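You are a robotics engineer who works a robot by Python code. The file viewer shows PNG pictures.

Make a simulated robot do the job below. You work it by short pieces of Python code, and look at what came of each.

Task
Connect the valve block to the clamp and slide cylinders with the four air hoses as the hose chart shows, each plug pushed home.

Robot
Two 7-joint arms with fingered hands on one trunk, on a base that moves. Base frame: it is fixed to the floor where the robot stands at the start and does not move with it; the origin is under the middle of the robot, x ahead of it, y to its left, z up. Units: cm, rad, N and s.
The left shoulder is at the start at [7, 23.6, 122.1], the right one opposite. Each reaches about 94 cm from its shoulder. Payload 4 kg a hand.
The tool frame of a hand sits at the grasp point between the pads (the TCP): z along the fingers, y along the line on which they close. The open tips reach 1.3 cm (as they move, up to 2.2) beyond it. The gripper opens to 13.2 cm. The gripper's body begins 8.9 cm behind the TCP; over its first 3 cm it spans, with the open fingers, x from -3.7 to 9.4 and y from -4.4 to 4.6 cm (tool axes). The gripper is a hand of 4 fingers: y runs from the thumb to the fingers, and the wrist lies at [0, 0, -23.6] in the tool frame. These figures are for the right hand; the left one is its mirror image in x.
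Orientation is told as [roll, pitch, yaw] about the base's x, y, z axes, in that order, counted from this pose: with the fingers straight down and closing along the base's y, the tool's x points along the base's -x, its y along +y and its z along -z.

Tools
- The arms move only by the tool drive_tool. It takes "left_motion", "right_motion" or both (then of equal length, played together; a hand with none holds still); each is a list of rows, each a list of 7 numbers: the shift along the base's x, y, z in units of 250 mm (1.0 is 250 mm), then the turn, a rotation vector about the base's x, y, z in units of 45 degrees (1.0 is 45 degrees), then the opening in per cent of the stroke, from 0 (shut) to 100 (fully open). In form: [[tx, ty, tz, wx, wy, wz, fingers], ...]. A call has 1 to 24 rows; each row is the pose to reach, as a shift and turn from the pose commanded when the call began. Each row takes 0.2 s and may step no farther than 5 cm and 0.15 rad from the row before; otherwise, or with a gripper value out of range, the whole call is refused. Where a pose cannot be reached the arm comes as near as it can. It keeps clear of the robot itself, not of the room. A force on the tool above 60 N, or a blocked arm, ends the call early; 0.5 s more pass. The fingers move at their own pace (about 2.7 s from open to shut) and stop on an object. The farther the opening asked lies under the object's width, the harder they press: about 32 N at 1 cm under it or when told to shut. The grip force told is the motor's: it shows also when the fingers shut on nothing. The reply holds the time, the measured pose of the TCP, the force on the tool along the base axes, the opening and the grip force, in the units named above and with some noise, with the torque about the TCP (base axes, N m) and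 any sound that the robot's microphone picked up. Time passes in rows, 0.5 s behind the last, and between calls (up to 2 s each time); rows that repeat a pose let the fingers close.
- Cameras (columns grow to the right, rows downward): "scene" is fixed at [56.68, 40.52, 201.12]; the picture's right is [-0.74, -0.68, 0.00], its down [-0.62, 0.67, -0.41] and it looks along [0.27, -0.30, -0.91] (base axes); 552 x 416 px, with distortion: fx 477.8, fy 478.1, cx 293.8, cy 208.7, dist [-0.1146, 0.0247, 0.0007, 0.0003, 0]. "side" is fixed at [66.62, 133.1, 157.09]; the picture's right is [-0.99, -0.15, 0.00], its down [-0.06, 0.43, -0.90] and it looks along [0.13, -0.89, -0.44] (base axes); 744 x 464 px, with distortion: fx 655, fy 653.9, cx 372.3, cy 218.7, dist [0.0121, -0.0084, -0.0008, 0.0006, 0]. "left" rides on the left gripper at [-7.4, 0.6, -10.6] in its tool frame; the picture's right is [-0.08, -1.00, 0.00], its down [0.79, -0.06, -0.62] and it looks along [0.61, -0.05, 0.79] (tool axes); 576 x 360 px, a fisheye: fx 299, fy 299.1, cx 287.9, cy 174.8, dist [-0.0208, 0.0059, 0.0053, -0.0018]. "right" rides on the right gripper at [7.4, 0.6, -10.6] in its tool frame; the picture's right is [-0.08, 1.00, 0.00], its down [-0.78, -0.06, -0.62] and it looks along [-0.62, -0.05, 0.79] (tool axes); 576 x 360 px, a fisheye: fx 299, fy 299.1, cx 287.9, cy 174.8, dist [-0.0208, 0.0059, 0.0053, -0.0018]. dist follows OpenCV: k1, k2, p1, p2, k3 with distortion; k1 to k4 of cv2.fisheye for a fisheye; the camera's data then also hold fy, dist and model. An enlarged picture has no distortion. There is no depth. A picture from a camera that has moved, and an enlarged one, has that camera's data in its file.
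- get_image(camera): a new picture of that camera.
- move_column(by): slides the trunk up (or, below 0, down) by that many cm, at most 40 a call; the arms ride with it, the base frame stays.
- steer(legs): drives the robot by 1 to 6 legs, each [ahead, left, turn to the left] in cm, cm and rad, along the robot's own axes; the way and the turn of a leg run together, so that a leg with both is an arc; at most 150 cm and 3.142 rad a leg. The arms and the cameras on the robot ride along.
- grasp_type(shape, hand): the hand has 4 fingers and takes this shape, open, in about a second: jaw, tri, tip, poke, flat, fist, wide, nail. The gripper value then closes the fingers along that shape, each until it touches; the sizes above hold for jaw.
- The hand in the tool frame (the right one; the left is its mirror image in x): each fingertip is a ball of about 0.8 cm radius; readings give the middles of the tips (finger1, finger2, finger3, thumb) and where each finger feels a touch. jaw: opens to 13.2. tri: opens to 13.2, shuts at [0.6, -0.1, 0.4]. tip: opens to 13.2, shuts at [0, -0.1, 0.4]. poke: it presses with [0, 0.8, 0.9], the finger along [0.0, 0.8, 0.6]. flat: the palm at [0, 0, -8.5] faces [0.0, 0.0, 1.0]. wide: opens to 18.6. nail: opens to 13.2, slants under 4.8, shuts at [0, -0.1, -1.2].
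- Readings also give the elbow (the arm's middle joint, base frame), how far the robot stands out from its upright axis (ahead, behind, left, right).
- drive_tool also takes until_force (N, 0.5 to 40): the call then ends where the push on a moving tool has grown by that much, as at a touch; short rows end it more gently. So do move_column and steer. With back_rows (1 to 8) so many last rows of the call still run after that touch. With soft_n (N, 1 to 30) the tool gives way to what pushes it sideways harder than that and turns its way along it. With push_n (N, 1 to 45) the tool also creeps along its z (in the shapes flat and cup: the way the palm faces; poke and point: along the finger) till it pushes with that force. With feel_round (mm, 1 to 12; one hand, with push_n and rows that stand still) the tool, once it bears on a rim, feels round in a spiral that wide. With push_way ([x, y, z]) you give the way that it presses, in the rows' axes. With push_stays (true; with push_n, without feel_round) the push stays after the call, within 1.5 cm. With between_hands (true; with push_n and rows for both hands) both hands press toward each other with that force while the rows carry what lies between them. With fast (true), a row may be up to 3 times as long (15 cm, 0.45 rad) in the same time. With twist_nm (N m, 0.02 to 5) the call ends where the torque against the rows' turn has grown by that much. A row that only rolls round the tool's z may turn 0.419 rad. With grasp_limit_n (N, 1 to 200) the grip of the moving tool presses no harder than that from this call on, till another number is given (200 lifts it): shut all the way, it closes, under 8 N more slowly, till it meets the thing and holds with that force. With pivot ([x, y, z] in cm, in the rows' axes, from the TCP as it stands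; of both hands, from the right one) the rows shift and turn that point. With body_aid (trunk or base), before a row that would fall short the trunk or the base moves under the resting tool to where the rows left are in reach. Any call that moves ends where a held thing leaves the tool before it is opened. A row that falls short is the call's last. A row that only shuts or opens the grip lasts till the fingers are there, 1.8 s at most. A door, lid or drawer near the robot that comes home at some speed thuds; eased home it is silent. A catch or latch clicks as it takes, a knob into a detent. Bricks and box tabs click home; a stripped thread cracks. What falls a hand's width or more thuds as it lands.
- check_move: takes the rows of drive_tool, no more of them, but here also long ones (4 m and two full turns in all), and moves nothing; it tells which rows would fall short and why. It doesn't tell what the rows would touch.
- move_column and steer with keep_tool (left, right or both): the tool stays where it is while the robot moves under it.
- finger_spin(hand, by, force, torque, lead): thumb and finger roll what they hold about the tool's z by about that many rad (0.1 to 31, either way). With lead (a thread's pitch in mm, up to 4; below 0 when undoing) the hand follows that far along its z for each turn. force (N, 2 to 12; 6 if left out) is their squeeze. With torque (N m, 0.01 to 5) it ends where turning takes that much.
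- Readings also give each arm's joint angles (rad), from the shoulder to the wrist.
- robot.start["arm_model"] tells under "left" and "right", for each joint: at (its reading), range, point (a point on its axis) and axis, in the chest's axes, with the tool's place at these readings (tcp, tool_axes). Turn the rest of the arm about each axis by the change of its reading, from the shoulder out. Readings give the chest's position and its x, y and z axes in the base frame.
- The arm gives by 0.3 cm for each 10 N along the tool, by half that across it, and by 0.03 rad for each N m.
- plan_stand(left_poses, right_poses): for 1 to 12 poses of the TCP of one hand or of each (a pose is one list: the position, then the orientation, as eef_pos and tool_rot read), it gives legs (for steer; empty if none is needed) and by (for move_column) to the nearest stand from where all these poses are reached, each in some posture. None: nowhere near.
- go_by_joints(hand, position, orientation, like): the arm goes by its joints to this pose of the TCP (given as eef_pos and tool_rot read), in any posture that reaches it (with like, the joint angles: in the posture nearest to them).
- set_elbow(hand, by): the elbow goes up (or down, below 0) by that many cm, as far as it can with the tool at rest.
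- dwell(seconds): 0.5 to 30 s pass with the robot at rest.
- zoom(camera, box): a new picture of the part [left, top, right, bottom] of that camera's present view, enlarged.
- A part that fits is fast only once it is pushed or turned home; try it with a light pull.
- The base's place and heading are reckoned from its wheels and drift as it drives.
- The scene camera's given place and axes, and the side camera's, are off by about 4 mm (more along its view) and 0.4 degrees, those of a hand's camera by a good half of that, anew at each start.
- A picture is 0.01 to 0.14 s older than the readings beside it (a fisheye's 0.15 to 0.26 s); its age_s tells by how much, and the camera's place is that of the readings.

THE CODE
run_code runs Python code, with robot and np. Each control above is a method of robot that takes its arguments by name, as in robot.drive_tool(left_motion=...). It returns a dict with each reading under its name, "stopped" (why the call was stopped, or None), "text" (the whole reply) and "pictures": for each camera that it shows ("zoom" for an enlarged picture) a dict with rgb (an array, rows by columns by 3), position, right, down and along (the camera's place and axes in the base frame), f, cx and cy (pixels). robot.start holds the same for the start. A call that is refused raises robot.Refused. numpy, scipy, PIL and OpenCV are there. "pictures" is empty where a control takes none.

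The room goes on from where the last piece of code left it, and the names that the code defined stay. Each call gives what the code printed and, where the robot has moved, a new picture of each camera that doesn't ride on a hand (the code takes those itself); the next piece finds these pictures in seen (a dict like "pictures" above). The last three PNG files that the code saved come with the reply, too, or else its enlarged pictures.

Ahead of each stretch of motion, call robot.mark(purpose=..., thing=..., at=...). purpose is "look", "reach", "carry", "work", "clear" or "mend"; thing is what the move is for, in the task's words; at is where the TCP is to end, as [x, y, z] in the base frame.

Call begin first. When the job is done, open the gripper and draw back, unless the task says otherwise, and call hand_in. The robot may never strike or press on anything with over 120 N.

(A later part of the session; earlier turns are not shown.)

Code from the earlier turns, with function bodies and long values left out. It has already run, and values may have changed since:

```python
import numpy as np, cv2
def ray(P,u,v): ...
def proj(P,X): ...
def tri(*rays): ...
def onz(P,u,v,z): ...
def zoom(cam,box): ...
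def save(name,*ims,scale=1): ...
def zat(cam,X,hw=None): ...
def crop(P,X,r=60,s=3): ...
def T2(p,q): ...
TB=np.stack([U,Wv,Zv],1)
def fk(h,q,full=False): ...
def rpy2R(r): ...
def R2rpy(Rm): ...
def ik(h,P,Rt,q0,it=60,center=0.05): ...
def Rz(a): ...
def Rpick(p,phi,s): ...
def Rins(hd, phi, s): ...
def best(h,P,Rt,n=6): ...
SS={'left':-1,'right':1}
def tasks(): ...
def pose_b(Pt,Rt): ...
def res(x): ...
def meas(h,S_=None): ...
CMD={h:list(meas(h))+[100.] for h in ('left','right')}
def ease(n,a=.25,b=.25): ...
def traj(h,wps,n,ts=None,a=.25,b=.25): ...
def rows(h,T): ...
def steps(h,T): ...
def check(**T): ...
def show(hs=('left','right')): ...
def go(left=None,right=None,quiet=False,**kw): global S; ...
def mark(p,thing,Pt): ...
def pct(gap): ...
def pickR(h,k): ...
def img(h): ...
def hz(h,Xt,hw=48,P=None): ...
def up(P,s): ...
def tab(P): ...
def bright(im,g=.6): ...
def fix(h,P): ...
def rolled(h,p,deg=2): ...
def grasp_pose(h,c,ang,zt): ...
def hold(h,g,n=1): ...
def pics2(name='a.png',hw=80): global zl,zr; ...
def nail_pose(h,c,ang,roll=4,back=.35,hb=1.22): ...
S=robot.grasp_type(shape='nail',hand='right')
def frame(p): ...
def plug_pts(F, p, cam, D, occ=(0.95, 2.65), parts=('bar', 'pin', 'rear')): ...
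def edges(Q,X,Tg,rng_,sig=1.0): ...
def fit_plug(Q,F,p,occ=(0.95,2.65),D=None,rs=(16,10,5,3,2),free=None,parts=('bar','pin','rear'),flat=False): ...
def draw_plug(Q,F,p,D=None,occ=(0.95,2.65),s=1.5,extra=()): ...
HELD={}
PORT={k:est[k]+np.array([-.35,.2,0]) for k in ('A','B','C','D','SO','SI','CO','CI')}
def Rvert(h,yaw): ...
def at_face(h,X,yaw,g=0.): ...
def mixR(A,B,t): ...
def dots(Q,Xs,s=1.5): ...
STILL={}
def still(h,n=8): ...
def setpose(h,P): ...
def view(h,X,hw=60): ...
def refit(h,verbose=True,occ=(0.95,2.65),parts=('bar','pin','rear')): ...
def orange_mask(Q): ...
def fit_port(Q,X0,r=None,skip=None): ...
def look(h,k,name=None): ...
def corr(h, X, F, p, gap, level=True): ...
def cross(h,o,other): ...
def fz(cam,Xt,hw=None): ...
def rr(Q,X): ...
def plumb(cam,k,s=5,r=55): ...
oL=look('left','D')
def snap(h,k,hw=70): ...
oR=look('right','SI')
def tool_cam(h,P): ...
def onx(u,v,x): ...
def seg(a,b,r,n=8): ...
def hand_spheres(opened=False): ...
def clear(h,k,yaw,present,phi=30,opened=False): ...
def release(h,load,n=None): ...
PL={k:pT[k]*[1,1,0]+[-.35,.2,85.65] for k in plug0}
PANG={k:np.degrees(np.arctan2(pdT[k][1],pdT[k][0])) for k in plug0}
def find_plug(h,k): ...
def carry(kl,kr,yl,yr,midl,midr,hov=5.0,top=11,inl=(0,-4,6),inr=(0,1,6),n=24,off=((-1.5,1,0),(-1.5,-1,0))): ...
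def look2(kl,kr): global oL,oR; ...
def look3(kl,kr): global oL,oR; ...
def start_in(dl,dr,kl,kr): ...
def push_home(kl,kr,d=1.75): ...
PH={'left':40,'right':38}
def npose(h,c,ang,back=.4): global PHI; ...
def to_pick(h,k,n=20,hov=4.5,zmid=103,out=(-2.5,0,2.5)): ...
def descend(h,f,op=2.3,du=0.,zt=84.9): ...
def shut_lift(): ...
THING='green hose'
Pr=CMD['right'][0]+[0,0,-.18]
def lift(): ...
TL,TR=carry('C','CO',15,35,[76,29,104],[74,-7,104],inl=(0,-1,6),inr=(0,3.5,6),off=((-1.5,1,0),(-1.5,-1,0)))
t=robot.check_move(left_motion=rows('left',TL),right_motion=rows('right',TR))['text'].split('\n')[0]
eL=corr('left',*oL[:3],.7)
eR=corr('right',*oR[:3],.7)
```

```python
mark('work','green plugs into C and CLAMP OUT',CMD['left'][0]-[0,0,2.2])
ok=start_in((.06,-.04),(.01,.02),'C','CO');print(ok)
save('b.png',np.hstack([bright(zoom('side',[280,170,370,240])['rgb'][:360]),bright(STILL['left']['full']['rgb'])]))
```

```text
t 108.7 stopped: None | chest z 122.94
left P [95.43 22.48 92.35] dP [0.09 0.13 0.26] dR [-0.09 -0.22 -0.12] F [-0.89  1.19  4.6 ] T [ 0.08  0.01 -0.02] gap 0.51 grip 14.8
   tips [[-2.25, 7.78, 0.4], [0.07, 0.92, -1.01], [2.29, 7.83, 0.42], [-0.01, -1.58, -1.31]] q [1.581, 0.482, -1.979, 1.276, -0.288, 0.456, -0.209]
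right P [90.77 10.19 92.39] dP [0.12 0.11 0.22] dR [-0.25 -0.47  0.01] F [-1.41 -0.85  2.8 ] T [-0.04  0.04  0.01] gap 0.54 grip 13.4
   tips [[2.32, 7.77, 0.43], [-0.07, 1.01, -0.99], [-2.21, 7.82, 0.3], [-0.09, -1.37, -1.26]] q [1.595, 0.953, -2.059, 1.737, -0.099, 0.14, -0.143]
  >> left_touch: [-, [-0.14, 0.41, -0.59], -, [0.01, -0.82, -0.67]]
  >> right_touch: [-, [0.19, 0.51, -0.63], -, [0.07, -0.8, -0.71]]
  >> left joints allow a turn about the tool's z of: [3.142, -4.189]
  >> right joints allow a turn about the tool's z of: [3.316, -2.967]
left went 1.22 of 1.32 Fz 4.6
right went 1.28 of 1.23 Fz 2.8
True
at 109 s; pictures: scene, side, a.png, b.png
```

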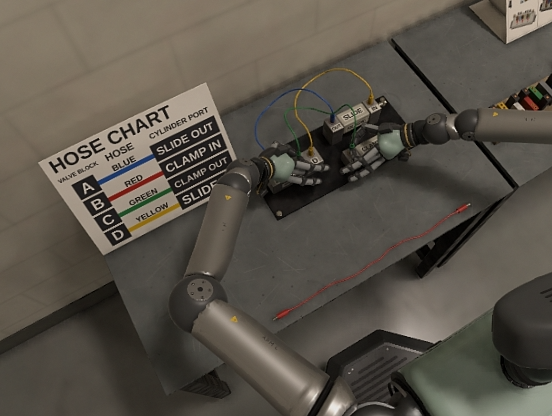

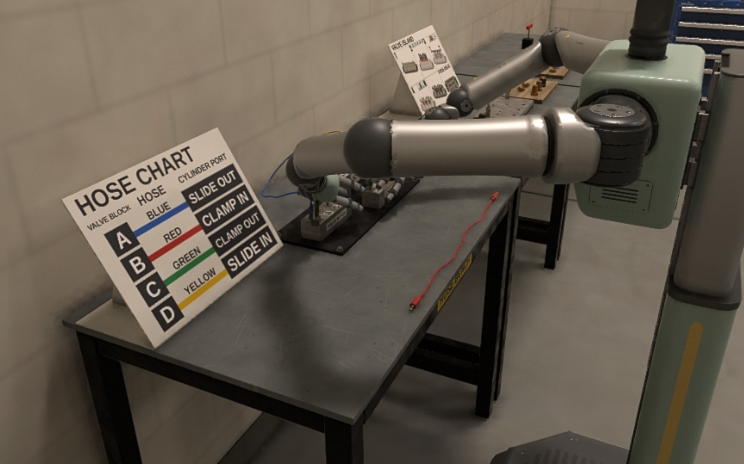

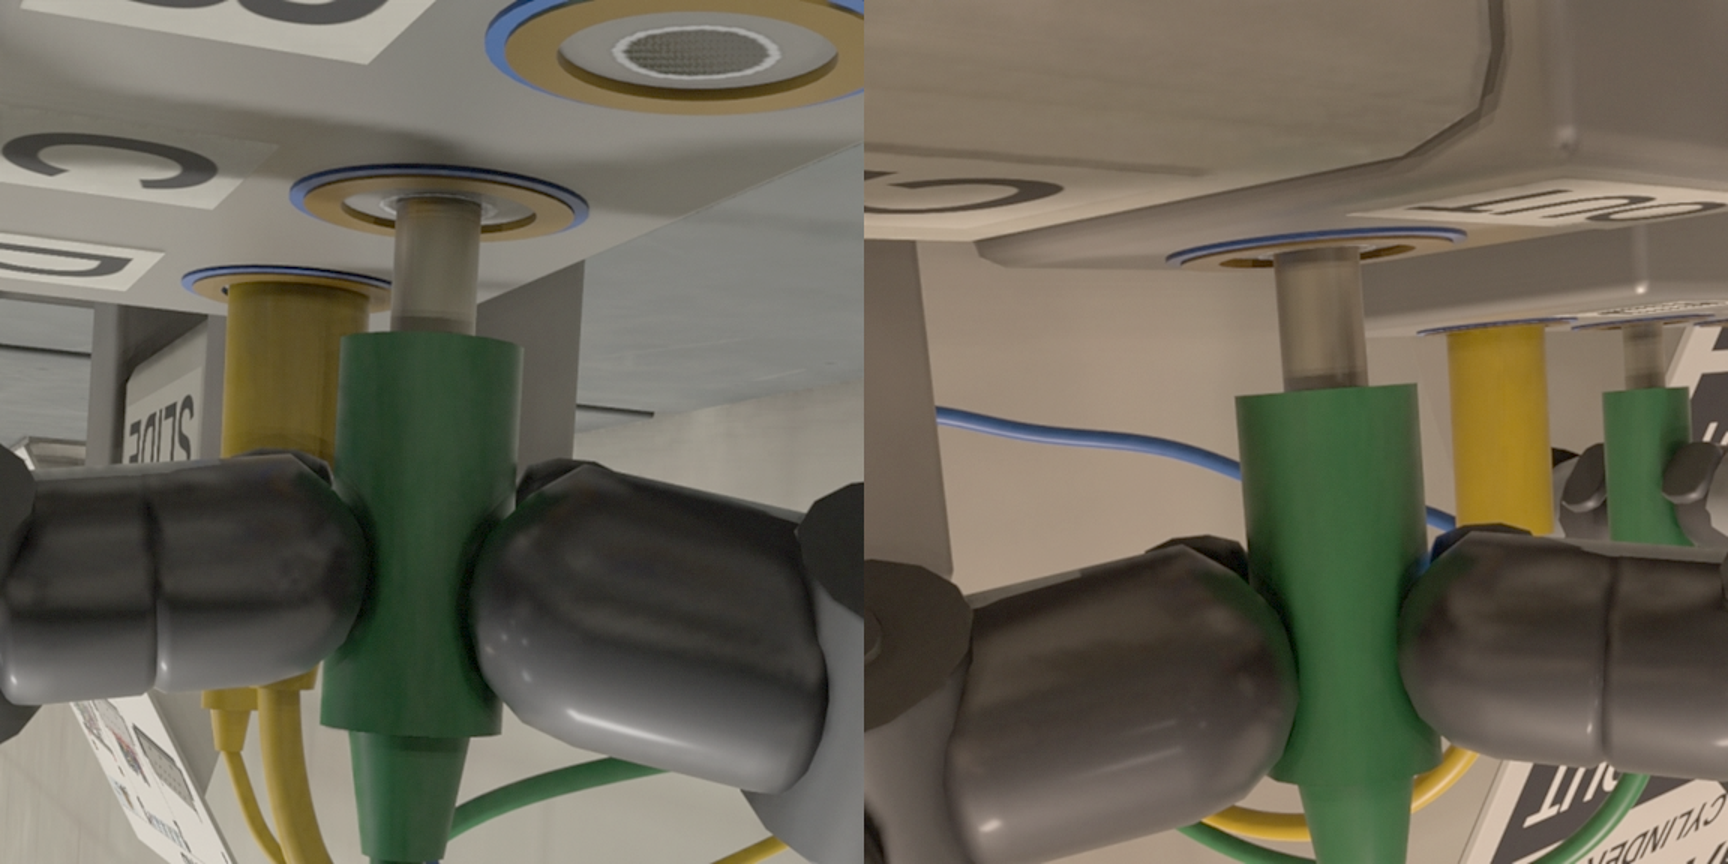

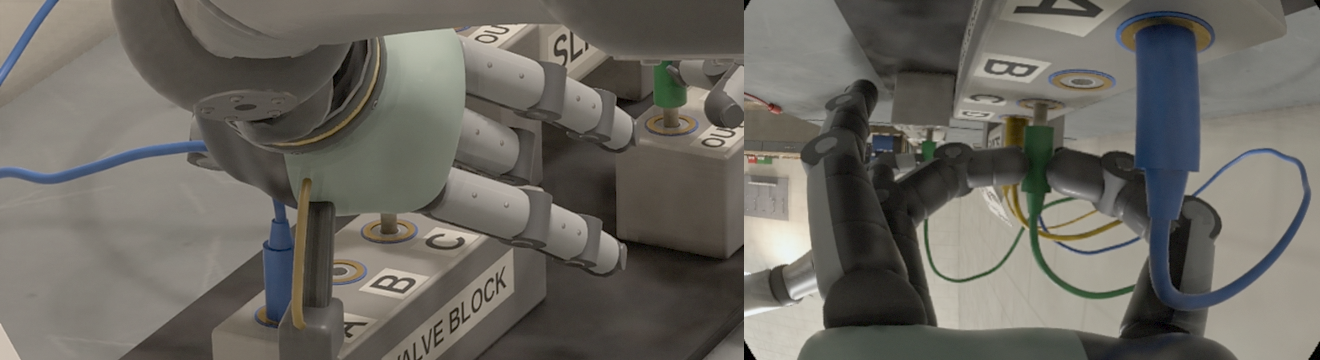

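```python
push_home('C','CO',1.8)
save('c.png',np.hstack([bright(zoom('side',[250,170,370,240])['rgb'][:360]),bright(STILL['left']['full']['rgb'])]))
```

```text
t 111.0 stopped: None | chest z 123.02
left P [95.38 22.6  91.43] dP [0.04 0.25 1.14] dR [-0.2  -0.68 -0.09] F [ 0.4   0.75 15.8 ] T [ 0.16  0.05 -0.04] gap 0.35 grip 32.3
   tips [[-2.25, 7.78, 0.4], [0.0, 1.05, -1.02], [2.37, 7.86, 0.28], [-0.02, -1.38, -1.29]] q [1.555, 0.471, -1.979, 1.248, -0.274, 0.461, -0.227]
right P [90.78 10.18 91.45] dP [0.13 0.11 1.08] dR [ 0.1  -0.77 -0.1 ] F [ 0.12 -0.38 15.9 ] T [-0.08  0.03  0.01] gap 0.44 grip 32.7
   tips [[2.3, 7.84, 0.27], [-0.07, 1.01, -0.99], [-2.32, 7.79, 0.3], [-0.05, -1.36, -1.18]] q [1.562, 0.942, -2.058, 1.71, -0.073, 0.145, -0.157]
  >> left_touch: [-, [-0.32, 0.38, -0.44], -, [-0.07, -0.78, -0.53]]
  >> right_touch: [-, [0.33, 0.54, -0.38], -, [0.27, -0.84, -0.51]]
  >> left joints allow a turn about the tool's z of: [3.142, -4.363]
  >> right joints allow a turn about the tool's z of: [3.316, -2.967]
  >> heard: snap, snap
at 112 s; pictures: scene, side, b.png, c.png
```

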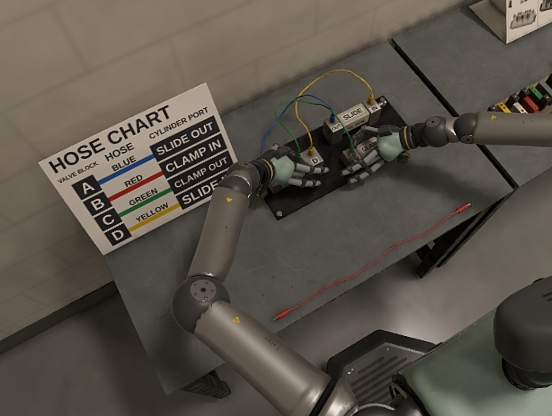

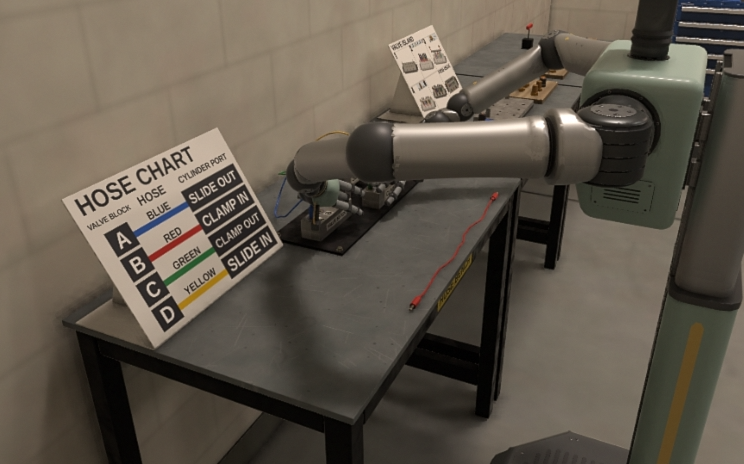

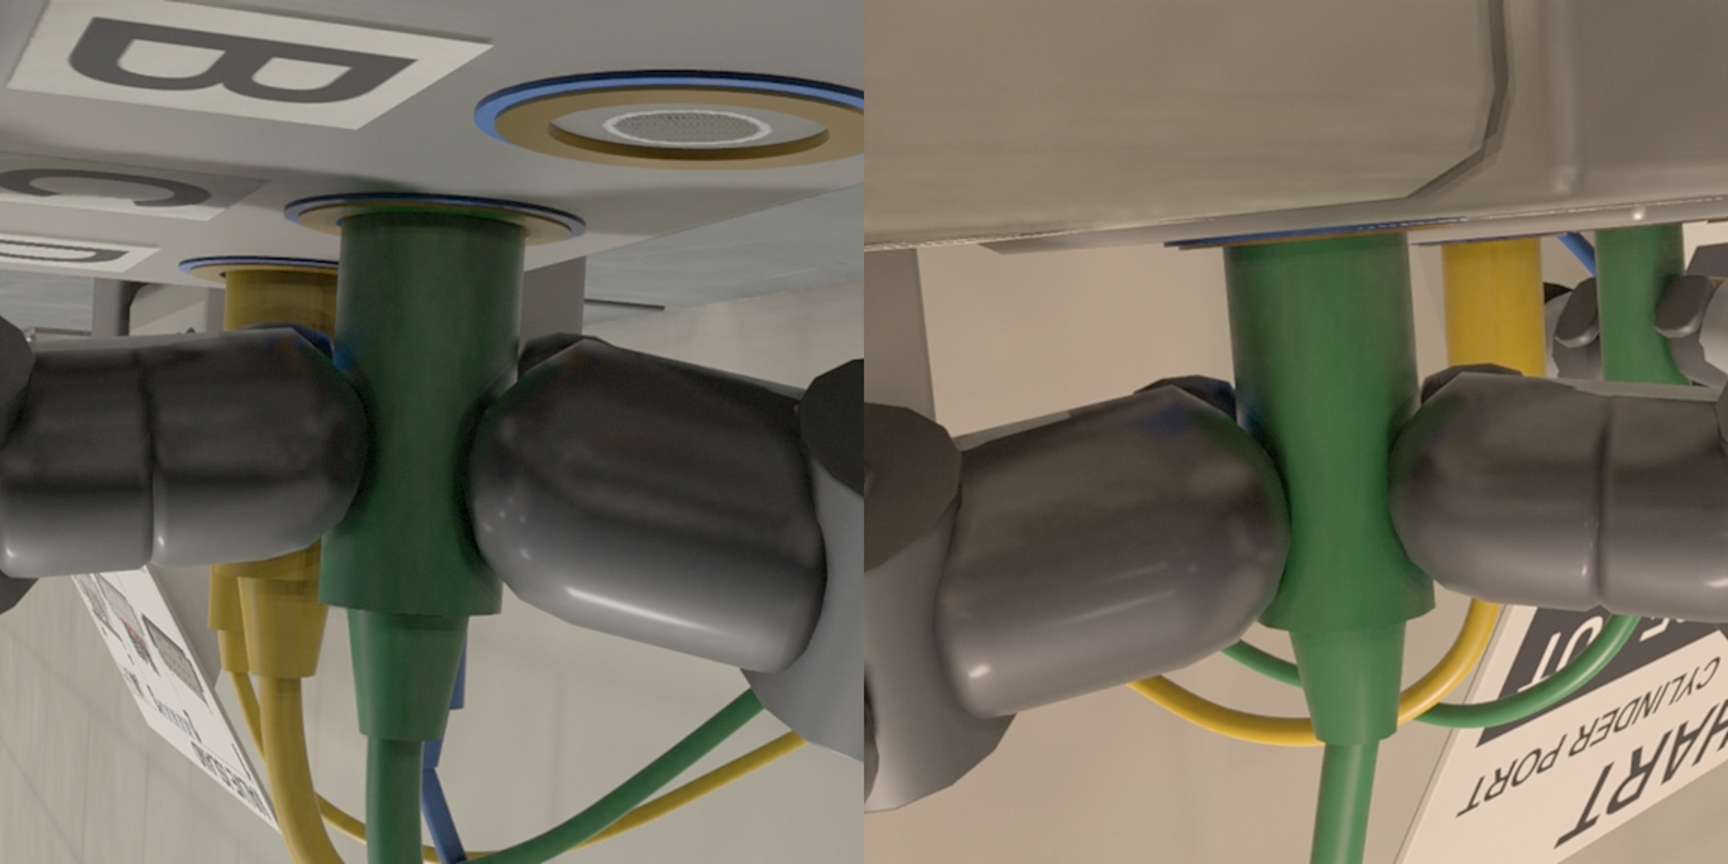

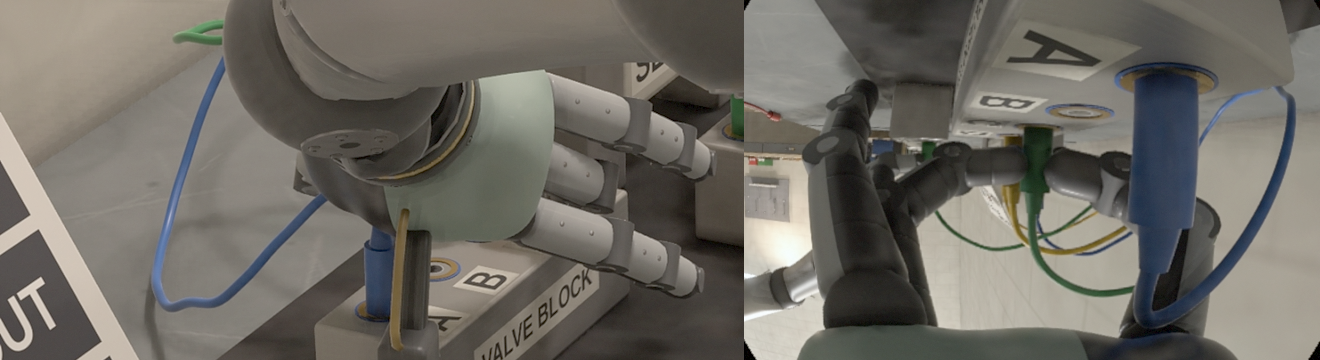

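```python
mark('clear','green plugs in C and CLAMP OUT',CMD['left'][0]+[0,0,8]-3*CMD['left'][1][:,2])
TL=release('left',1.0);TR=release('right',.95)
P,Rm,g_=TL[-1];hdv=Rm[:,2]*[1,1,0];hdv/=np.linalg.norm(hdv)
TL+=[[P-.7*hdv+[-.2,0,1.8],Rm,g_],[P-1.0*hdv+[-.6,0,4.2],Rm,g_],[P-1.0*hdv+[-1.4,0,6.2],Rm,g_]]
P,Rm,g_=TR[-1]
TR+=[[P-d*Rm[:,2]+np.array([-.3,0,.5])*d,Rm,g_] for d in (1.2,2.3,3.0)]
go(TL,TR)
still('left',1);still('right',1)
save('a.png',np.hstack([bright(STILL['left']['full']['rgb']),bright(STILL['right']['full']['rgb'])]),np.hstack([zoom('scene',[230,40,450,230])['rgb'][:417],zoom('side',[250,90,450,260])['rgb'][:417]]),scale=1.3)
PH={'left':38,'right':37}
def to_pick(h,k,n=19,hov=4.,zmid=103,out=(-4,0,1)):
    g=npose(h,PL[k],PANG[k]);c=CMD[h];e=g[0]+[0,0,hov]
    w1=c[0]+out;mid=(w1+e)/2;mid[2]=zmid;mid[0]-=1.5
    return traj(h,[(w1,mixR(c[1],g[1],.05),pct(2.6)),(mid,mixR(c[1],g[1],.5),pct(2.6)),(e,g[1],pct(2.5))],n,ts=[.11,.52,1],a=.15),g
PL['R1']=np.array([63.3,46.2,85.65]);PL['R2']=np.array([63.2,-8.7,85.65])
TL,gl=to_pick('left','R1',out=(-4.5,0,1.2));TR,gr=to_pick('right','R2',zmid=101,out=(-3,-1,1))
check(left=TL+[[gl[0],gl[1],19]],right=TR+[[gr[0],gr[1],19]])
```

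```text
t 115.0 stopped: None | chest z 122.73
left P [93.18 25.4  99.14] dP [0.04 0.09 0.06] dR [ 0.01 -0.15  0.01] F [-0.2   0.99  0.3 ] T [0.01 0.02 0.  ] gap 2.63 grip 0.0
   tips [[-2.33, 10.19, -1.08], [-0.05, 2.07, -1.18], [2.24, 10.29, -1.21], [-0.07, -2.27, -1.18]] q [1.749, 0.616, -2.012, 1.475, -0.325, 0.457, -0.134]
right P [87.1   6.09 95.93] dP [ 0.04 -0.05  0.17] dR [-0.09 -0.18 -0.14] F [-0.24  0.45 -0.1 ] T [-0.01 -0.    0.02] gap 2.71 grip 0.1
   tips [[2.34, 10.31, -1.22], [-0.05, 2.14, -1.13], [-2.26, 10.19, -1.19], [0.06, -2.33, -1.31]] q [1.719, 1.127, -2.098, 1.887, -0.182, 0.171, -0.155]
  >> left joints allow a turn about the tool's z of: [3.142, -3.665]
  >> right joints allow a turn about the tool's z of: [3.316, -2.967]
left steps (np.float64(4.0), 0.115)
right steps (np.float64(4.0), 0.127)
every row is in reach
left fingertips at the last pose, as now bent (base frame): [[64.8, 30.2, 87.8], [71.9, 26.0, 86.1], [63.5, 26.7, 85.0], [76.1, 24.6, 86.1]]
right fingertips at the last pose, as now bent (base frame): [[47.5, -25.2, 87.8], [55.9, -26.0, 86.1], [48.7, -21.7, 85.0], [60.1, -27.2, 86.2]]
at 115 s; pictures: scene, side, a.png
```

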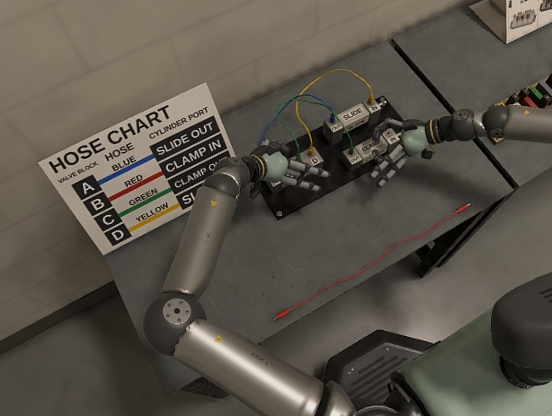

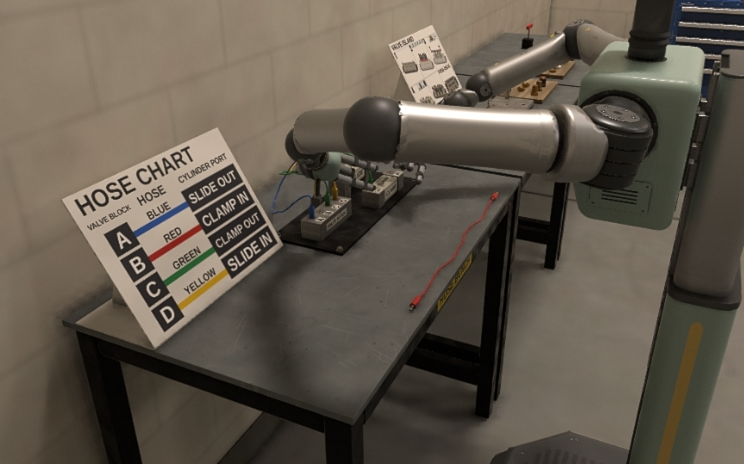

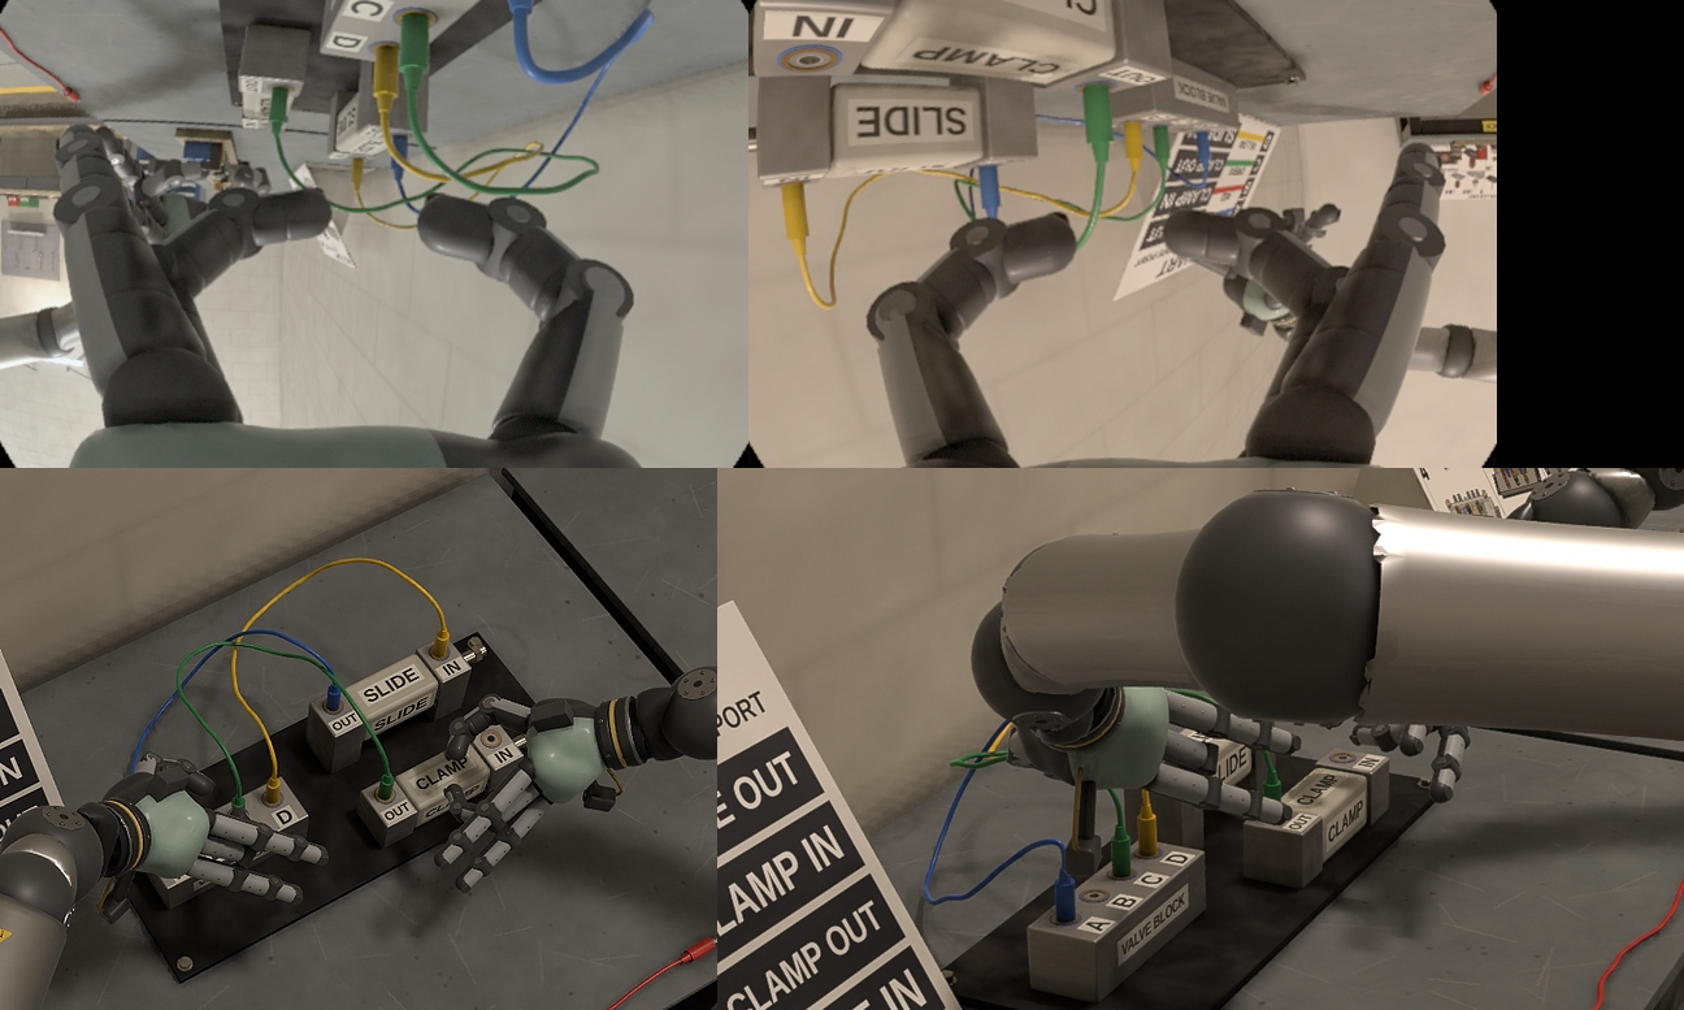

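```python
mark('reach','red hose plugs',gl[0])
go(TL,TR)
def find_plug2(h,k):
    s=still(h,1);Q=view(h,PL[k],70);im=Q['rgb'].astype(int)
    m=((im[...,0]>1.6*im[...,1])&(im[...,0]>1.6*im[...,2])&(im[...,0]>30)).astype(np.uint8)
    m=cv2.morphologyEx(m,cv2.MORPH_CLOSE,np.ones((9,9),np.uint8));m=cv2.morphologyEx(m,cv2.MORPH_OPEN,np.ones((1,76),np.uint8))
    yy,xx=np.nonzero(m);c=onz(Q,xx.mean(),yy.mean(),85.65);print(k,'blob',c,len(xx));PL[k]=c
    return find_plug(h,k)
fl=find_plug2('left','R1');fr=find_plug2('right','R2');save('a.png',np.hstack([fl[2],fr[2]]))
save('b.png',np.hstack([bright(STILL['left']['full']['rgb']),bright(STILL['right']['full']['rgb'])]),scale=1.4)
```

```text
t 119.1 stopped: None | chest z 122.78
left P [63.23 46.6  89.17] dP [0.07 0.05 0.06] dR [0.12 0.17 0.06] F [ 0.25 -0.13  0.  ] T [-0.03  0.01  0.01] gap 2.63 grip 0.0
   tips [[-2.33, 10.19, -1.08], [-0.05, 2.07, -1.18], [2.24, 10.29, -1.21], [-0.07, -2.27, -1.18]] q [2.047, 0.003, -2.396, 2.157, -1.274, 0.264, 0.274]
right P [63.12 -9.09 89.14] dP [ 0.07 -0.06  0.04] dR [-0.2   0.05 -0.  ] F [ 0.57 -0.14 -0.2 ] T [0.01 0.01 0.01] gap 2.58 grip 0.0
   tips [[2.34, 10.31, -1.22], [0.02, 1.95, -1.13], [-2.26, 10.19, -1.19], [0.0, -2.16, -1.3]] q [2.058, 0.281, -2.505, 2.25, -1.321, 0.07, 0.134]
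  >> left joints allow a turn about the tool's z of: [3.316, -2.618]
  >> right joints allow a turn about the tool's z of: [2.793, -3.142]
R1 blob [63.2  46.61 85.65] 18961
left R1 centre [63.19 46.59 85.62] was [63.2  46.61 85.65] ang 90.0 res 0.26 | tool cam [63.26 46.85 89.21] read [63.23 46.6  89.17] cmd [63.16 46.55 89.11]
R2 blob [63.13 -8.7  85.65] 18581
right R2 centre [63.15 -8.72 85.62] was [63.13 -8.7  85.65] ang -89.6 res 0.87 | tool cam [63.09 -9.06 89.17] read [63.12 -9.09 89.14] cmd [63.05 -9.03 89.1 ]
at 119 s; pictures: scene, side, a.png, b.png
```

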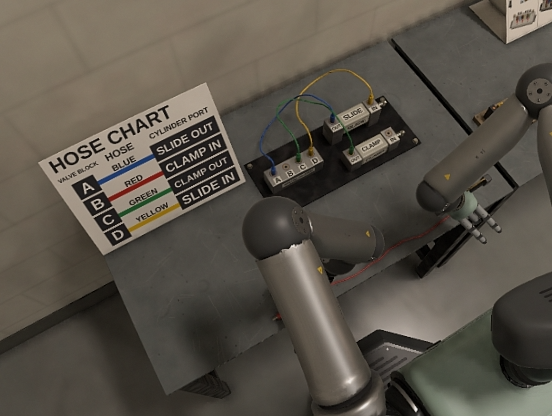

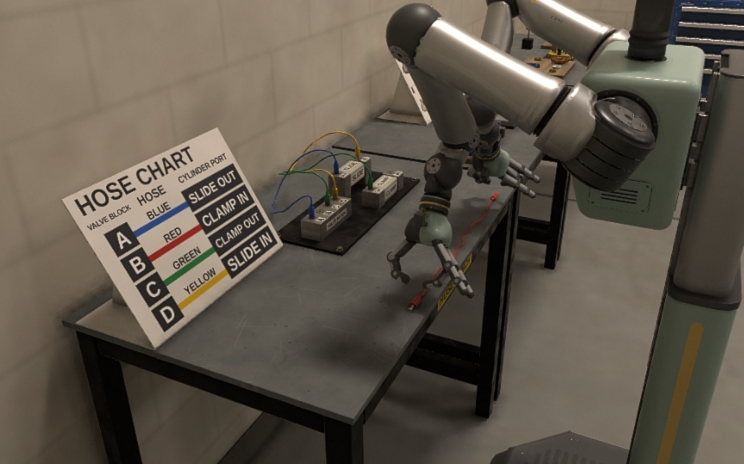

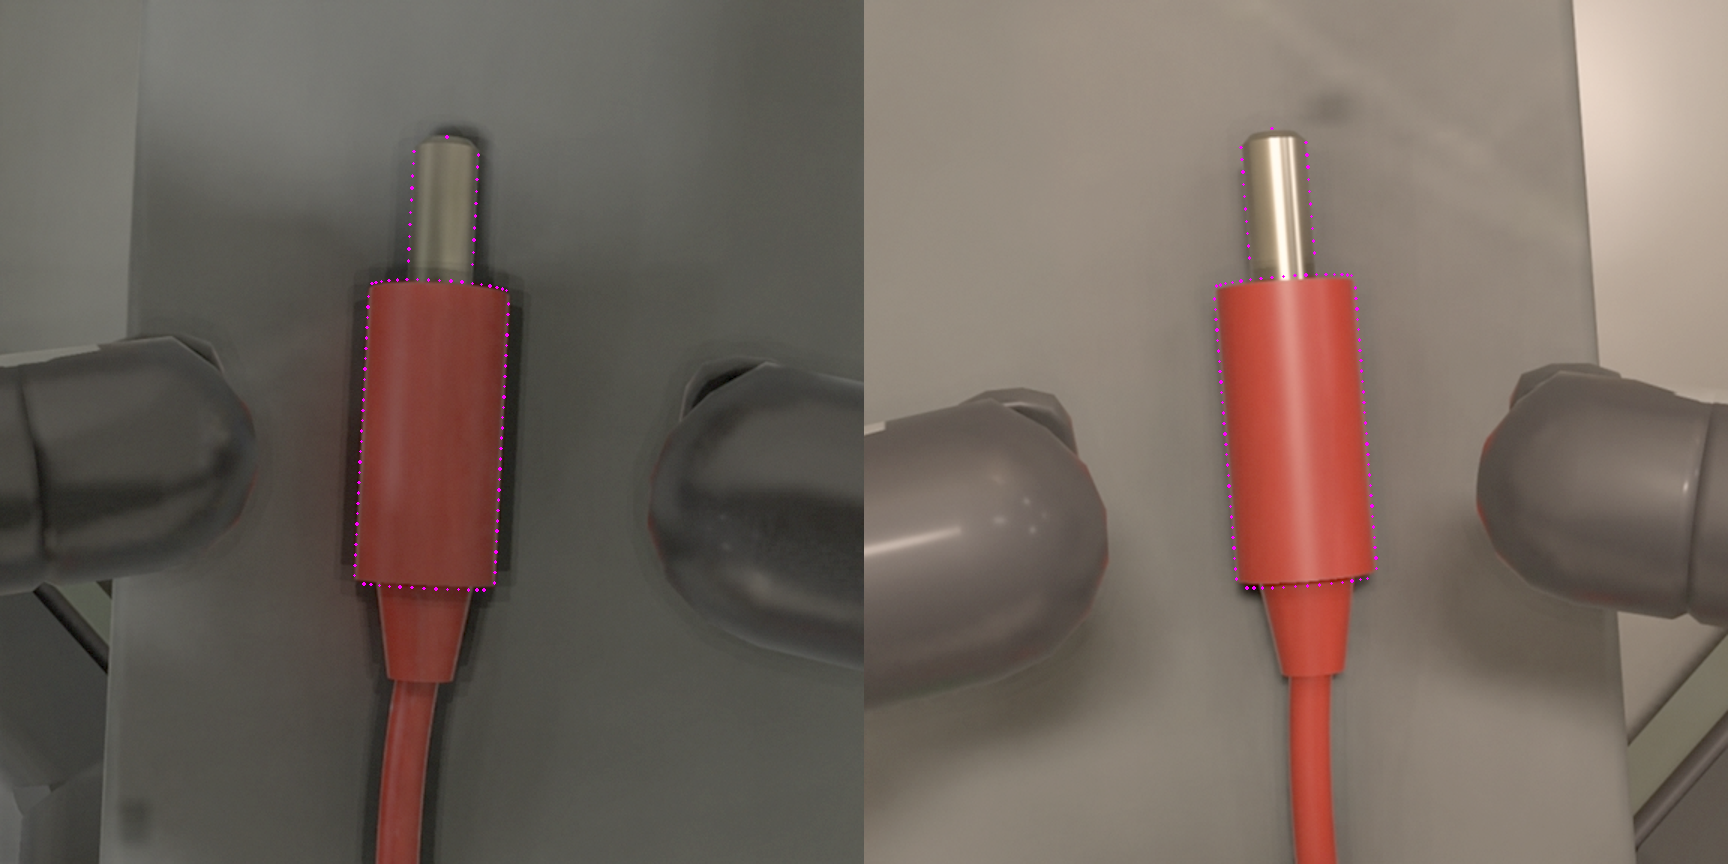

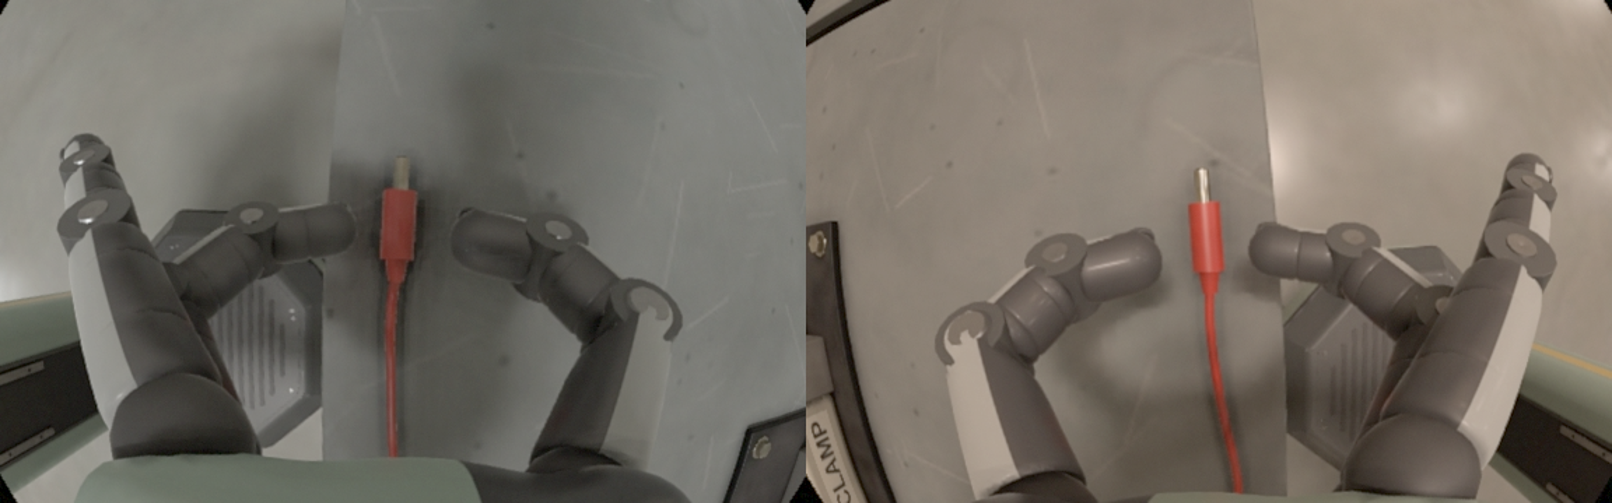

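```python
THING='red hose'
TL=descend('left',fl,2.3,0,84.88);TR=descend('right',fr,2.3,.15,84.82)
mark('reach','red hose plugs',TL[-1][0])
go(TL,TR);pics2('a.png')
ok=all(1.2<(TB.T@S[h+'_ft_force'])[2]<10 and meas(h)[0][2]<85.4 for h in ('left','right'));print(ok)
if ok:
    go(hold('left',0,2),hold('right',0,2),grasp_limit_n=6);lift()
for yaw in (-5,0,5,10,15): print(yaw,clear('left','B',yaw,['A','C','D'],phi=35),clear('left','B',yaw,['A','C','D'],phi=35,opened=True))
for yaw in (20,30,40): print(yaw,clear('right','CI',yaw,['SO','SI','CO'],phi=33),clear('right','CI',yaw,['SO','SI','CO'],phi=33,opened=True))
```

```text
t 120.7 stopped: None | chest z 122.72
left P [63.06 46.8  85.13] dP [0.08 0.06 0.25] dR [-0.05  0.04 -0.02] F [0.27 0.82 3.3 ] T [-0.   -0.05  0.  ] gap 2.32 grip 0.1
   tips [[-2.25, 10.14, -1.19], [-0.06, 1.88, -1.12], [2.28, 10.31, -1.29], [-0.07, -2.14, -1.24]] q [1.95, -0.035, -2.457, 2.093, -1.239, 0.201, 0.297]
right P [63.27 -9.02 85.1 ] dP [0.14 0.02 0.28] dR [-0.09  0.01  0.07] F [ 0.07 -1.24  2.3 ] T [ 0.05 -0.06 -0.01] gap 2.34 grip 0.1
   tips [[2.33, 10.31, -1.33], [0.02, 1.95, -1.13], [-2.24, 10.35, -1.32], [0.0, -2.12, -1.26]] q [1.948, 0.253, -2.538, 2.185, -1.297, -0.016, 0.14]
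  >> left_touch: [-, -, -, [0.6, -1.61, -0.38]]
  >> right_touch: [-, -, -, [-0.62, -1.64, -0.33]]
  >> left joints allow a turn about the tool's z of: [3.316, -2.618]
  >> right joints allow a turn about the tool's z of: [2.793, -3.142]
True
t 122.4 stopped: None | chest z 122.71
left P [63.02 46.78 85.07] dP [0.04 0.04 0.19] dR [ 0.01  0.26 -0.02] F [0.36 0.53 1.3 ] T [ 0.03 -0.    0.02] gap 0.88 grip 3.1
   tips [[-2.23, 9.26, -0.41], [-0.03, 1.16, -1.15], [2.31, 9.22, -0.28], [-0.04, -1.58, -1.28]] q [1.95, -0.033, -2.456, 2.093, -1.237, 0.201, 0.295]
right P [63.21 -9.05 85.15] dP [ 0.08 -0.02  0.33] dR [-0.08 -0.04  0.62] F [-0.2   0.99  1.9 ] T [ 0.02 -0.03 -0.02] gap 0.85 grip 2.9
   tips [[2.28, 9.07, -0.28], [0.0, 1.02, -1.04], [-2.3, 9.16, -0.3], [0.04, -1.61, -1.31]] q [1.948, 0.251, -2.536, 2.189, -1.295, -0.023, 0.14]
  >> left_mean force: [0.5, 0.1, 2.46]
  >> left_touch: [-, [0.12, 0.43, -1.0], -, [0.25, -0.81, -1.02]]
  >> right_mean force: [0.18, -0.36, 2.49]
  >> right_touch: [-, [-0.1, 0.35, -0.98], -, [-0.18, -0.82, -0.99]]
  >> left joints allow a turn about the tool's z of: [3.316, -2.618]
  >> right joints allow a turn about the tool's z of: [2.793, -3.142]
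t 124.3 stopped: None | chest z 122.77
left P [63.12 46.88 87.42] dP [0.13 0.14 0.14] dR [ 0.01  0.26 -0.02] F [0.51 0.05 0.3 ] T [-0.06  0.02 -0.03] gap 0.64 grip 6.5
   tips [[-2.29, 7.82, 0.25], [0.02, 1.04, -1.11], [2.29, 7.78, 0.33], [0.01, -1.52, -1.33]] q [2.004, -0.012, -2.426, 2.129, -1.255, 0.237, 0.286]
right P [63.19 -9.14 87.44] dP [ 0.06 -0.11  0.22] dR [-0.09  0.01  0.59] F [-0.65  0.43  0.  ] T [ 0.    0.   -0.01] gap 0.69 grip 6.9
   tips [[2.28, 7.93, 0.4], [0.0, 1.02, -1.04], [-2.28, 7.92, 0.37], [-0.04, -1.47, -1.27]] q [2.011, 0.264, -2.525, 2.231, -1.302, 0.017, 0.134]
  >> left_touch: [-, [0.05, 0.42, -0.94], -, [0.11, -0.82, -1.01]]
  >> right_touch: [-, [-0.03, 0.43, -0.92], -, [-0.1, -0.77, -0.99]]
  >> left joints allow a turn about the tool's z of: [3.316, -2.618]
  >> right joints allow a turn about the tool's z of: [2.793, -3.142]
left F [63.38 47.81 87.67] p% [ 2.27 99.97  0.04] res 0.16 tool [-0.98 -0.26  0.23] [-78.86  -2.15  61.46] phi 37.9
right F [ 63.22 -10.22  87.52] p% [  3.93 -99.92  -0.52] res 0.07 tool [ 0.98 -0.23  0.47] [79.52 -2.32 60.59] phi 37.3
-5 1.5 thumb-A (hose 1.6 palm-A) 1.9 finger-A (hose 1.6 palm-A)
0 1.4 thumb-A (hose 1.5 palm-A) 1.8 thumb-A (hose 1.5 palm-A)
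5 1.3 thumb-A (hose 1.5 palm-A) 1.6 thumb-A (hose 1.5 palm-A)
10 1.1 thumb-A (hose 1.6 palm-A) 1.4 thumb-A (hose 1.6 palm-A)
15 1.0 thumb-A (hose 1.4 thumb-A) 1.2 thumb-A (hose 1.7 thumb-A)
20 1.5 thumb-rodC (hose 6.0 thumb-SI) 1.6 thumb-rodC (hose 5.5 thumb-SI)
30 1.5 thumb-rodC (hose 6.7 thumb-SI) 1.6 thumb-rodC (hose 6.2 thumb-SI)
40 1.5 thumb-rodC (hose 6.6 spare-CO) 1.5 thumb-rodC (hose 6.9 thumb-SI)
at 124 s; pictures: scene, side, a.png, b.png
```

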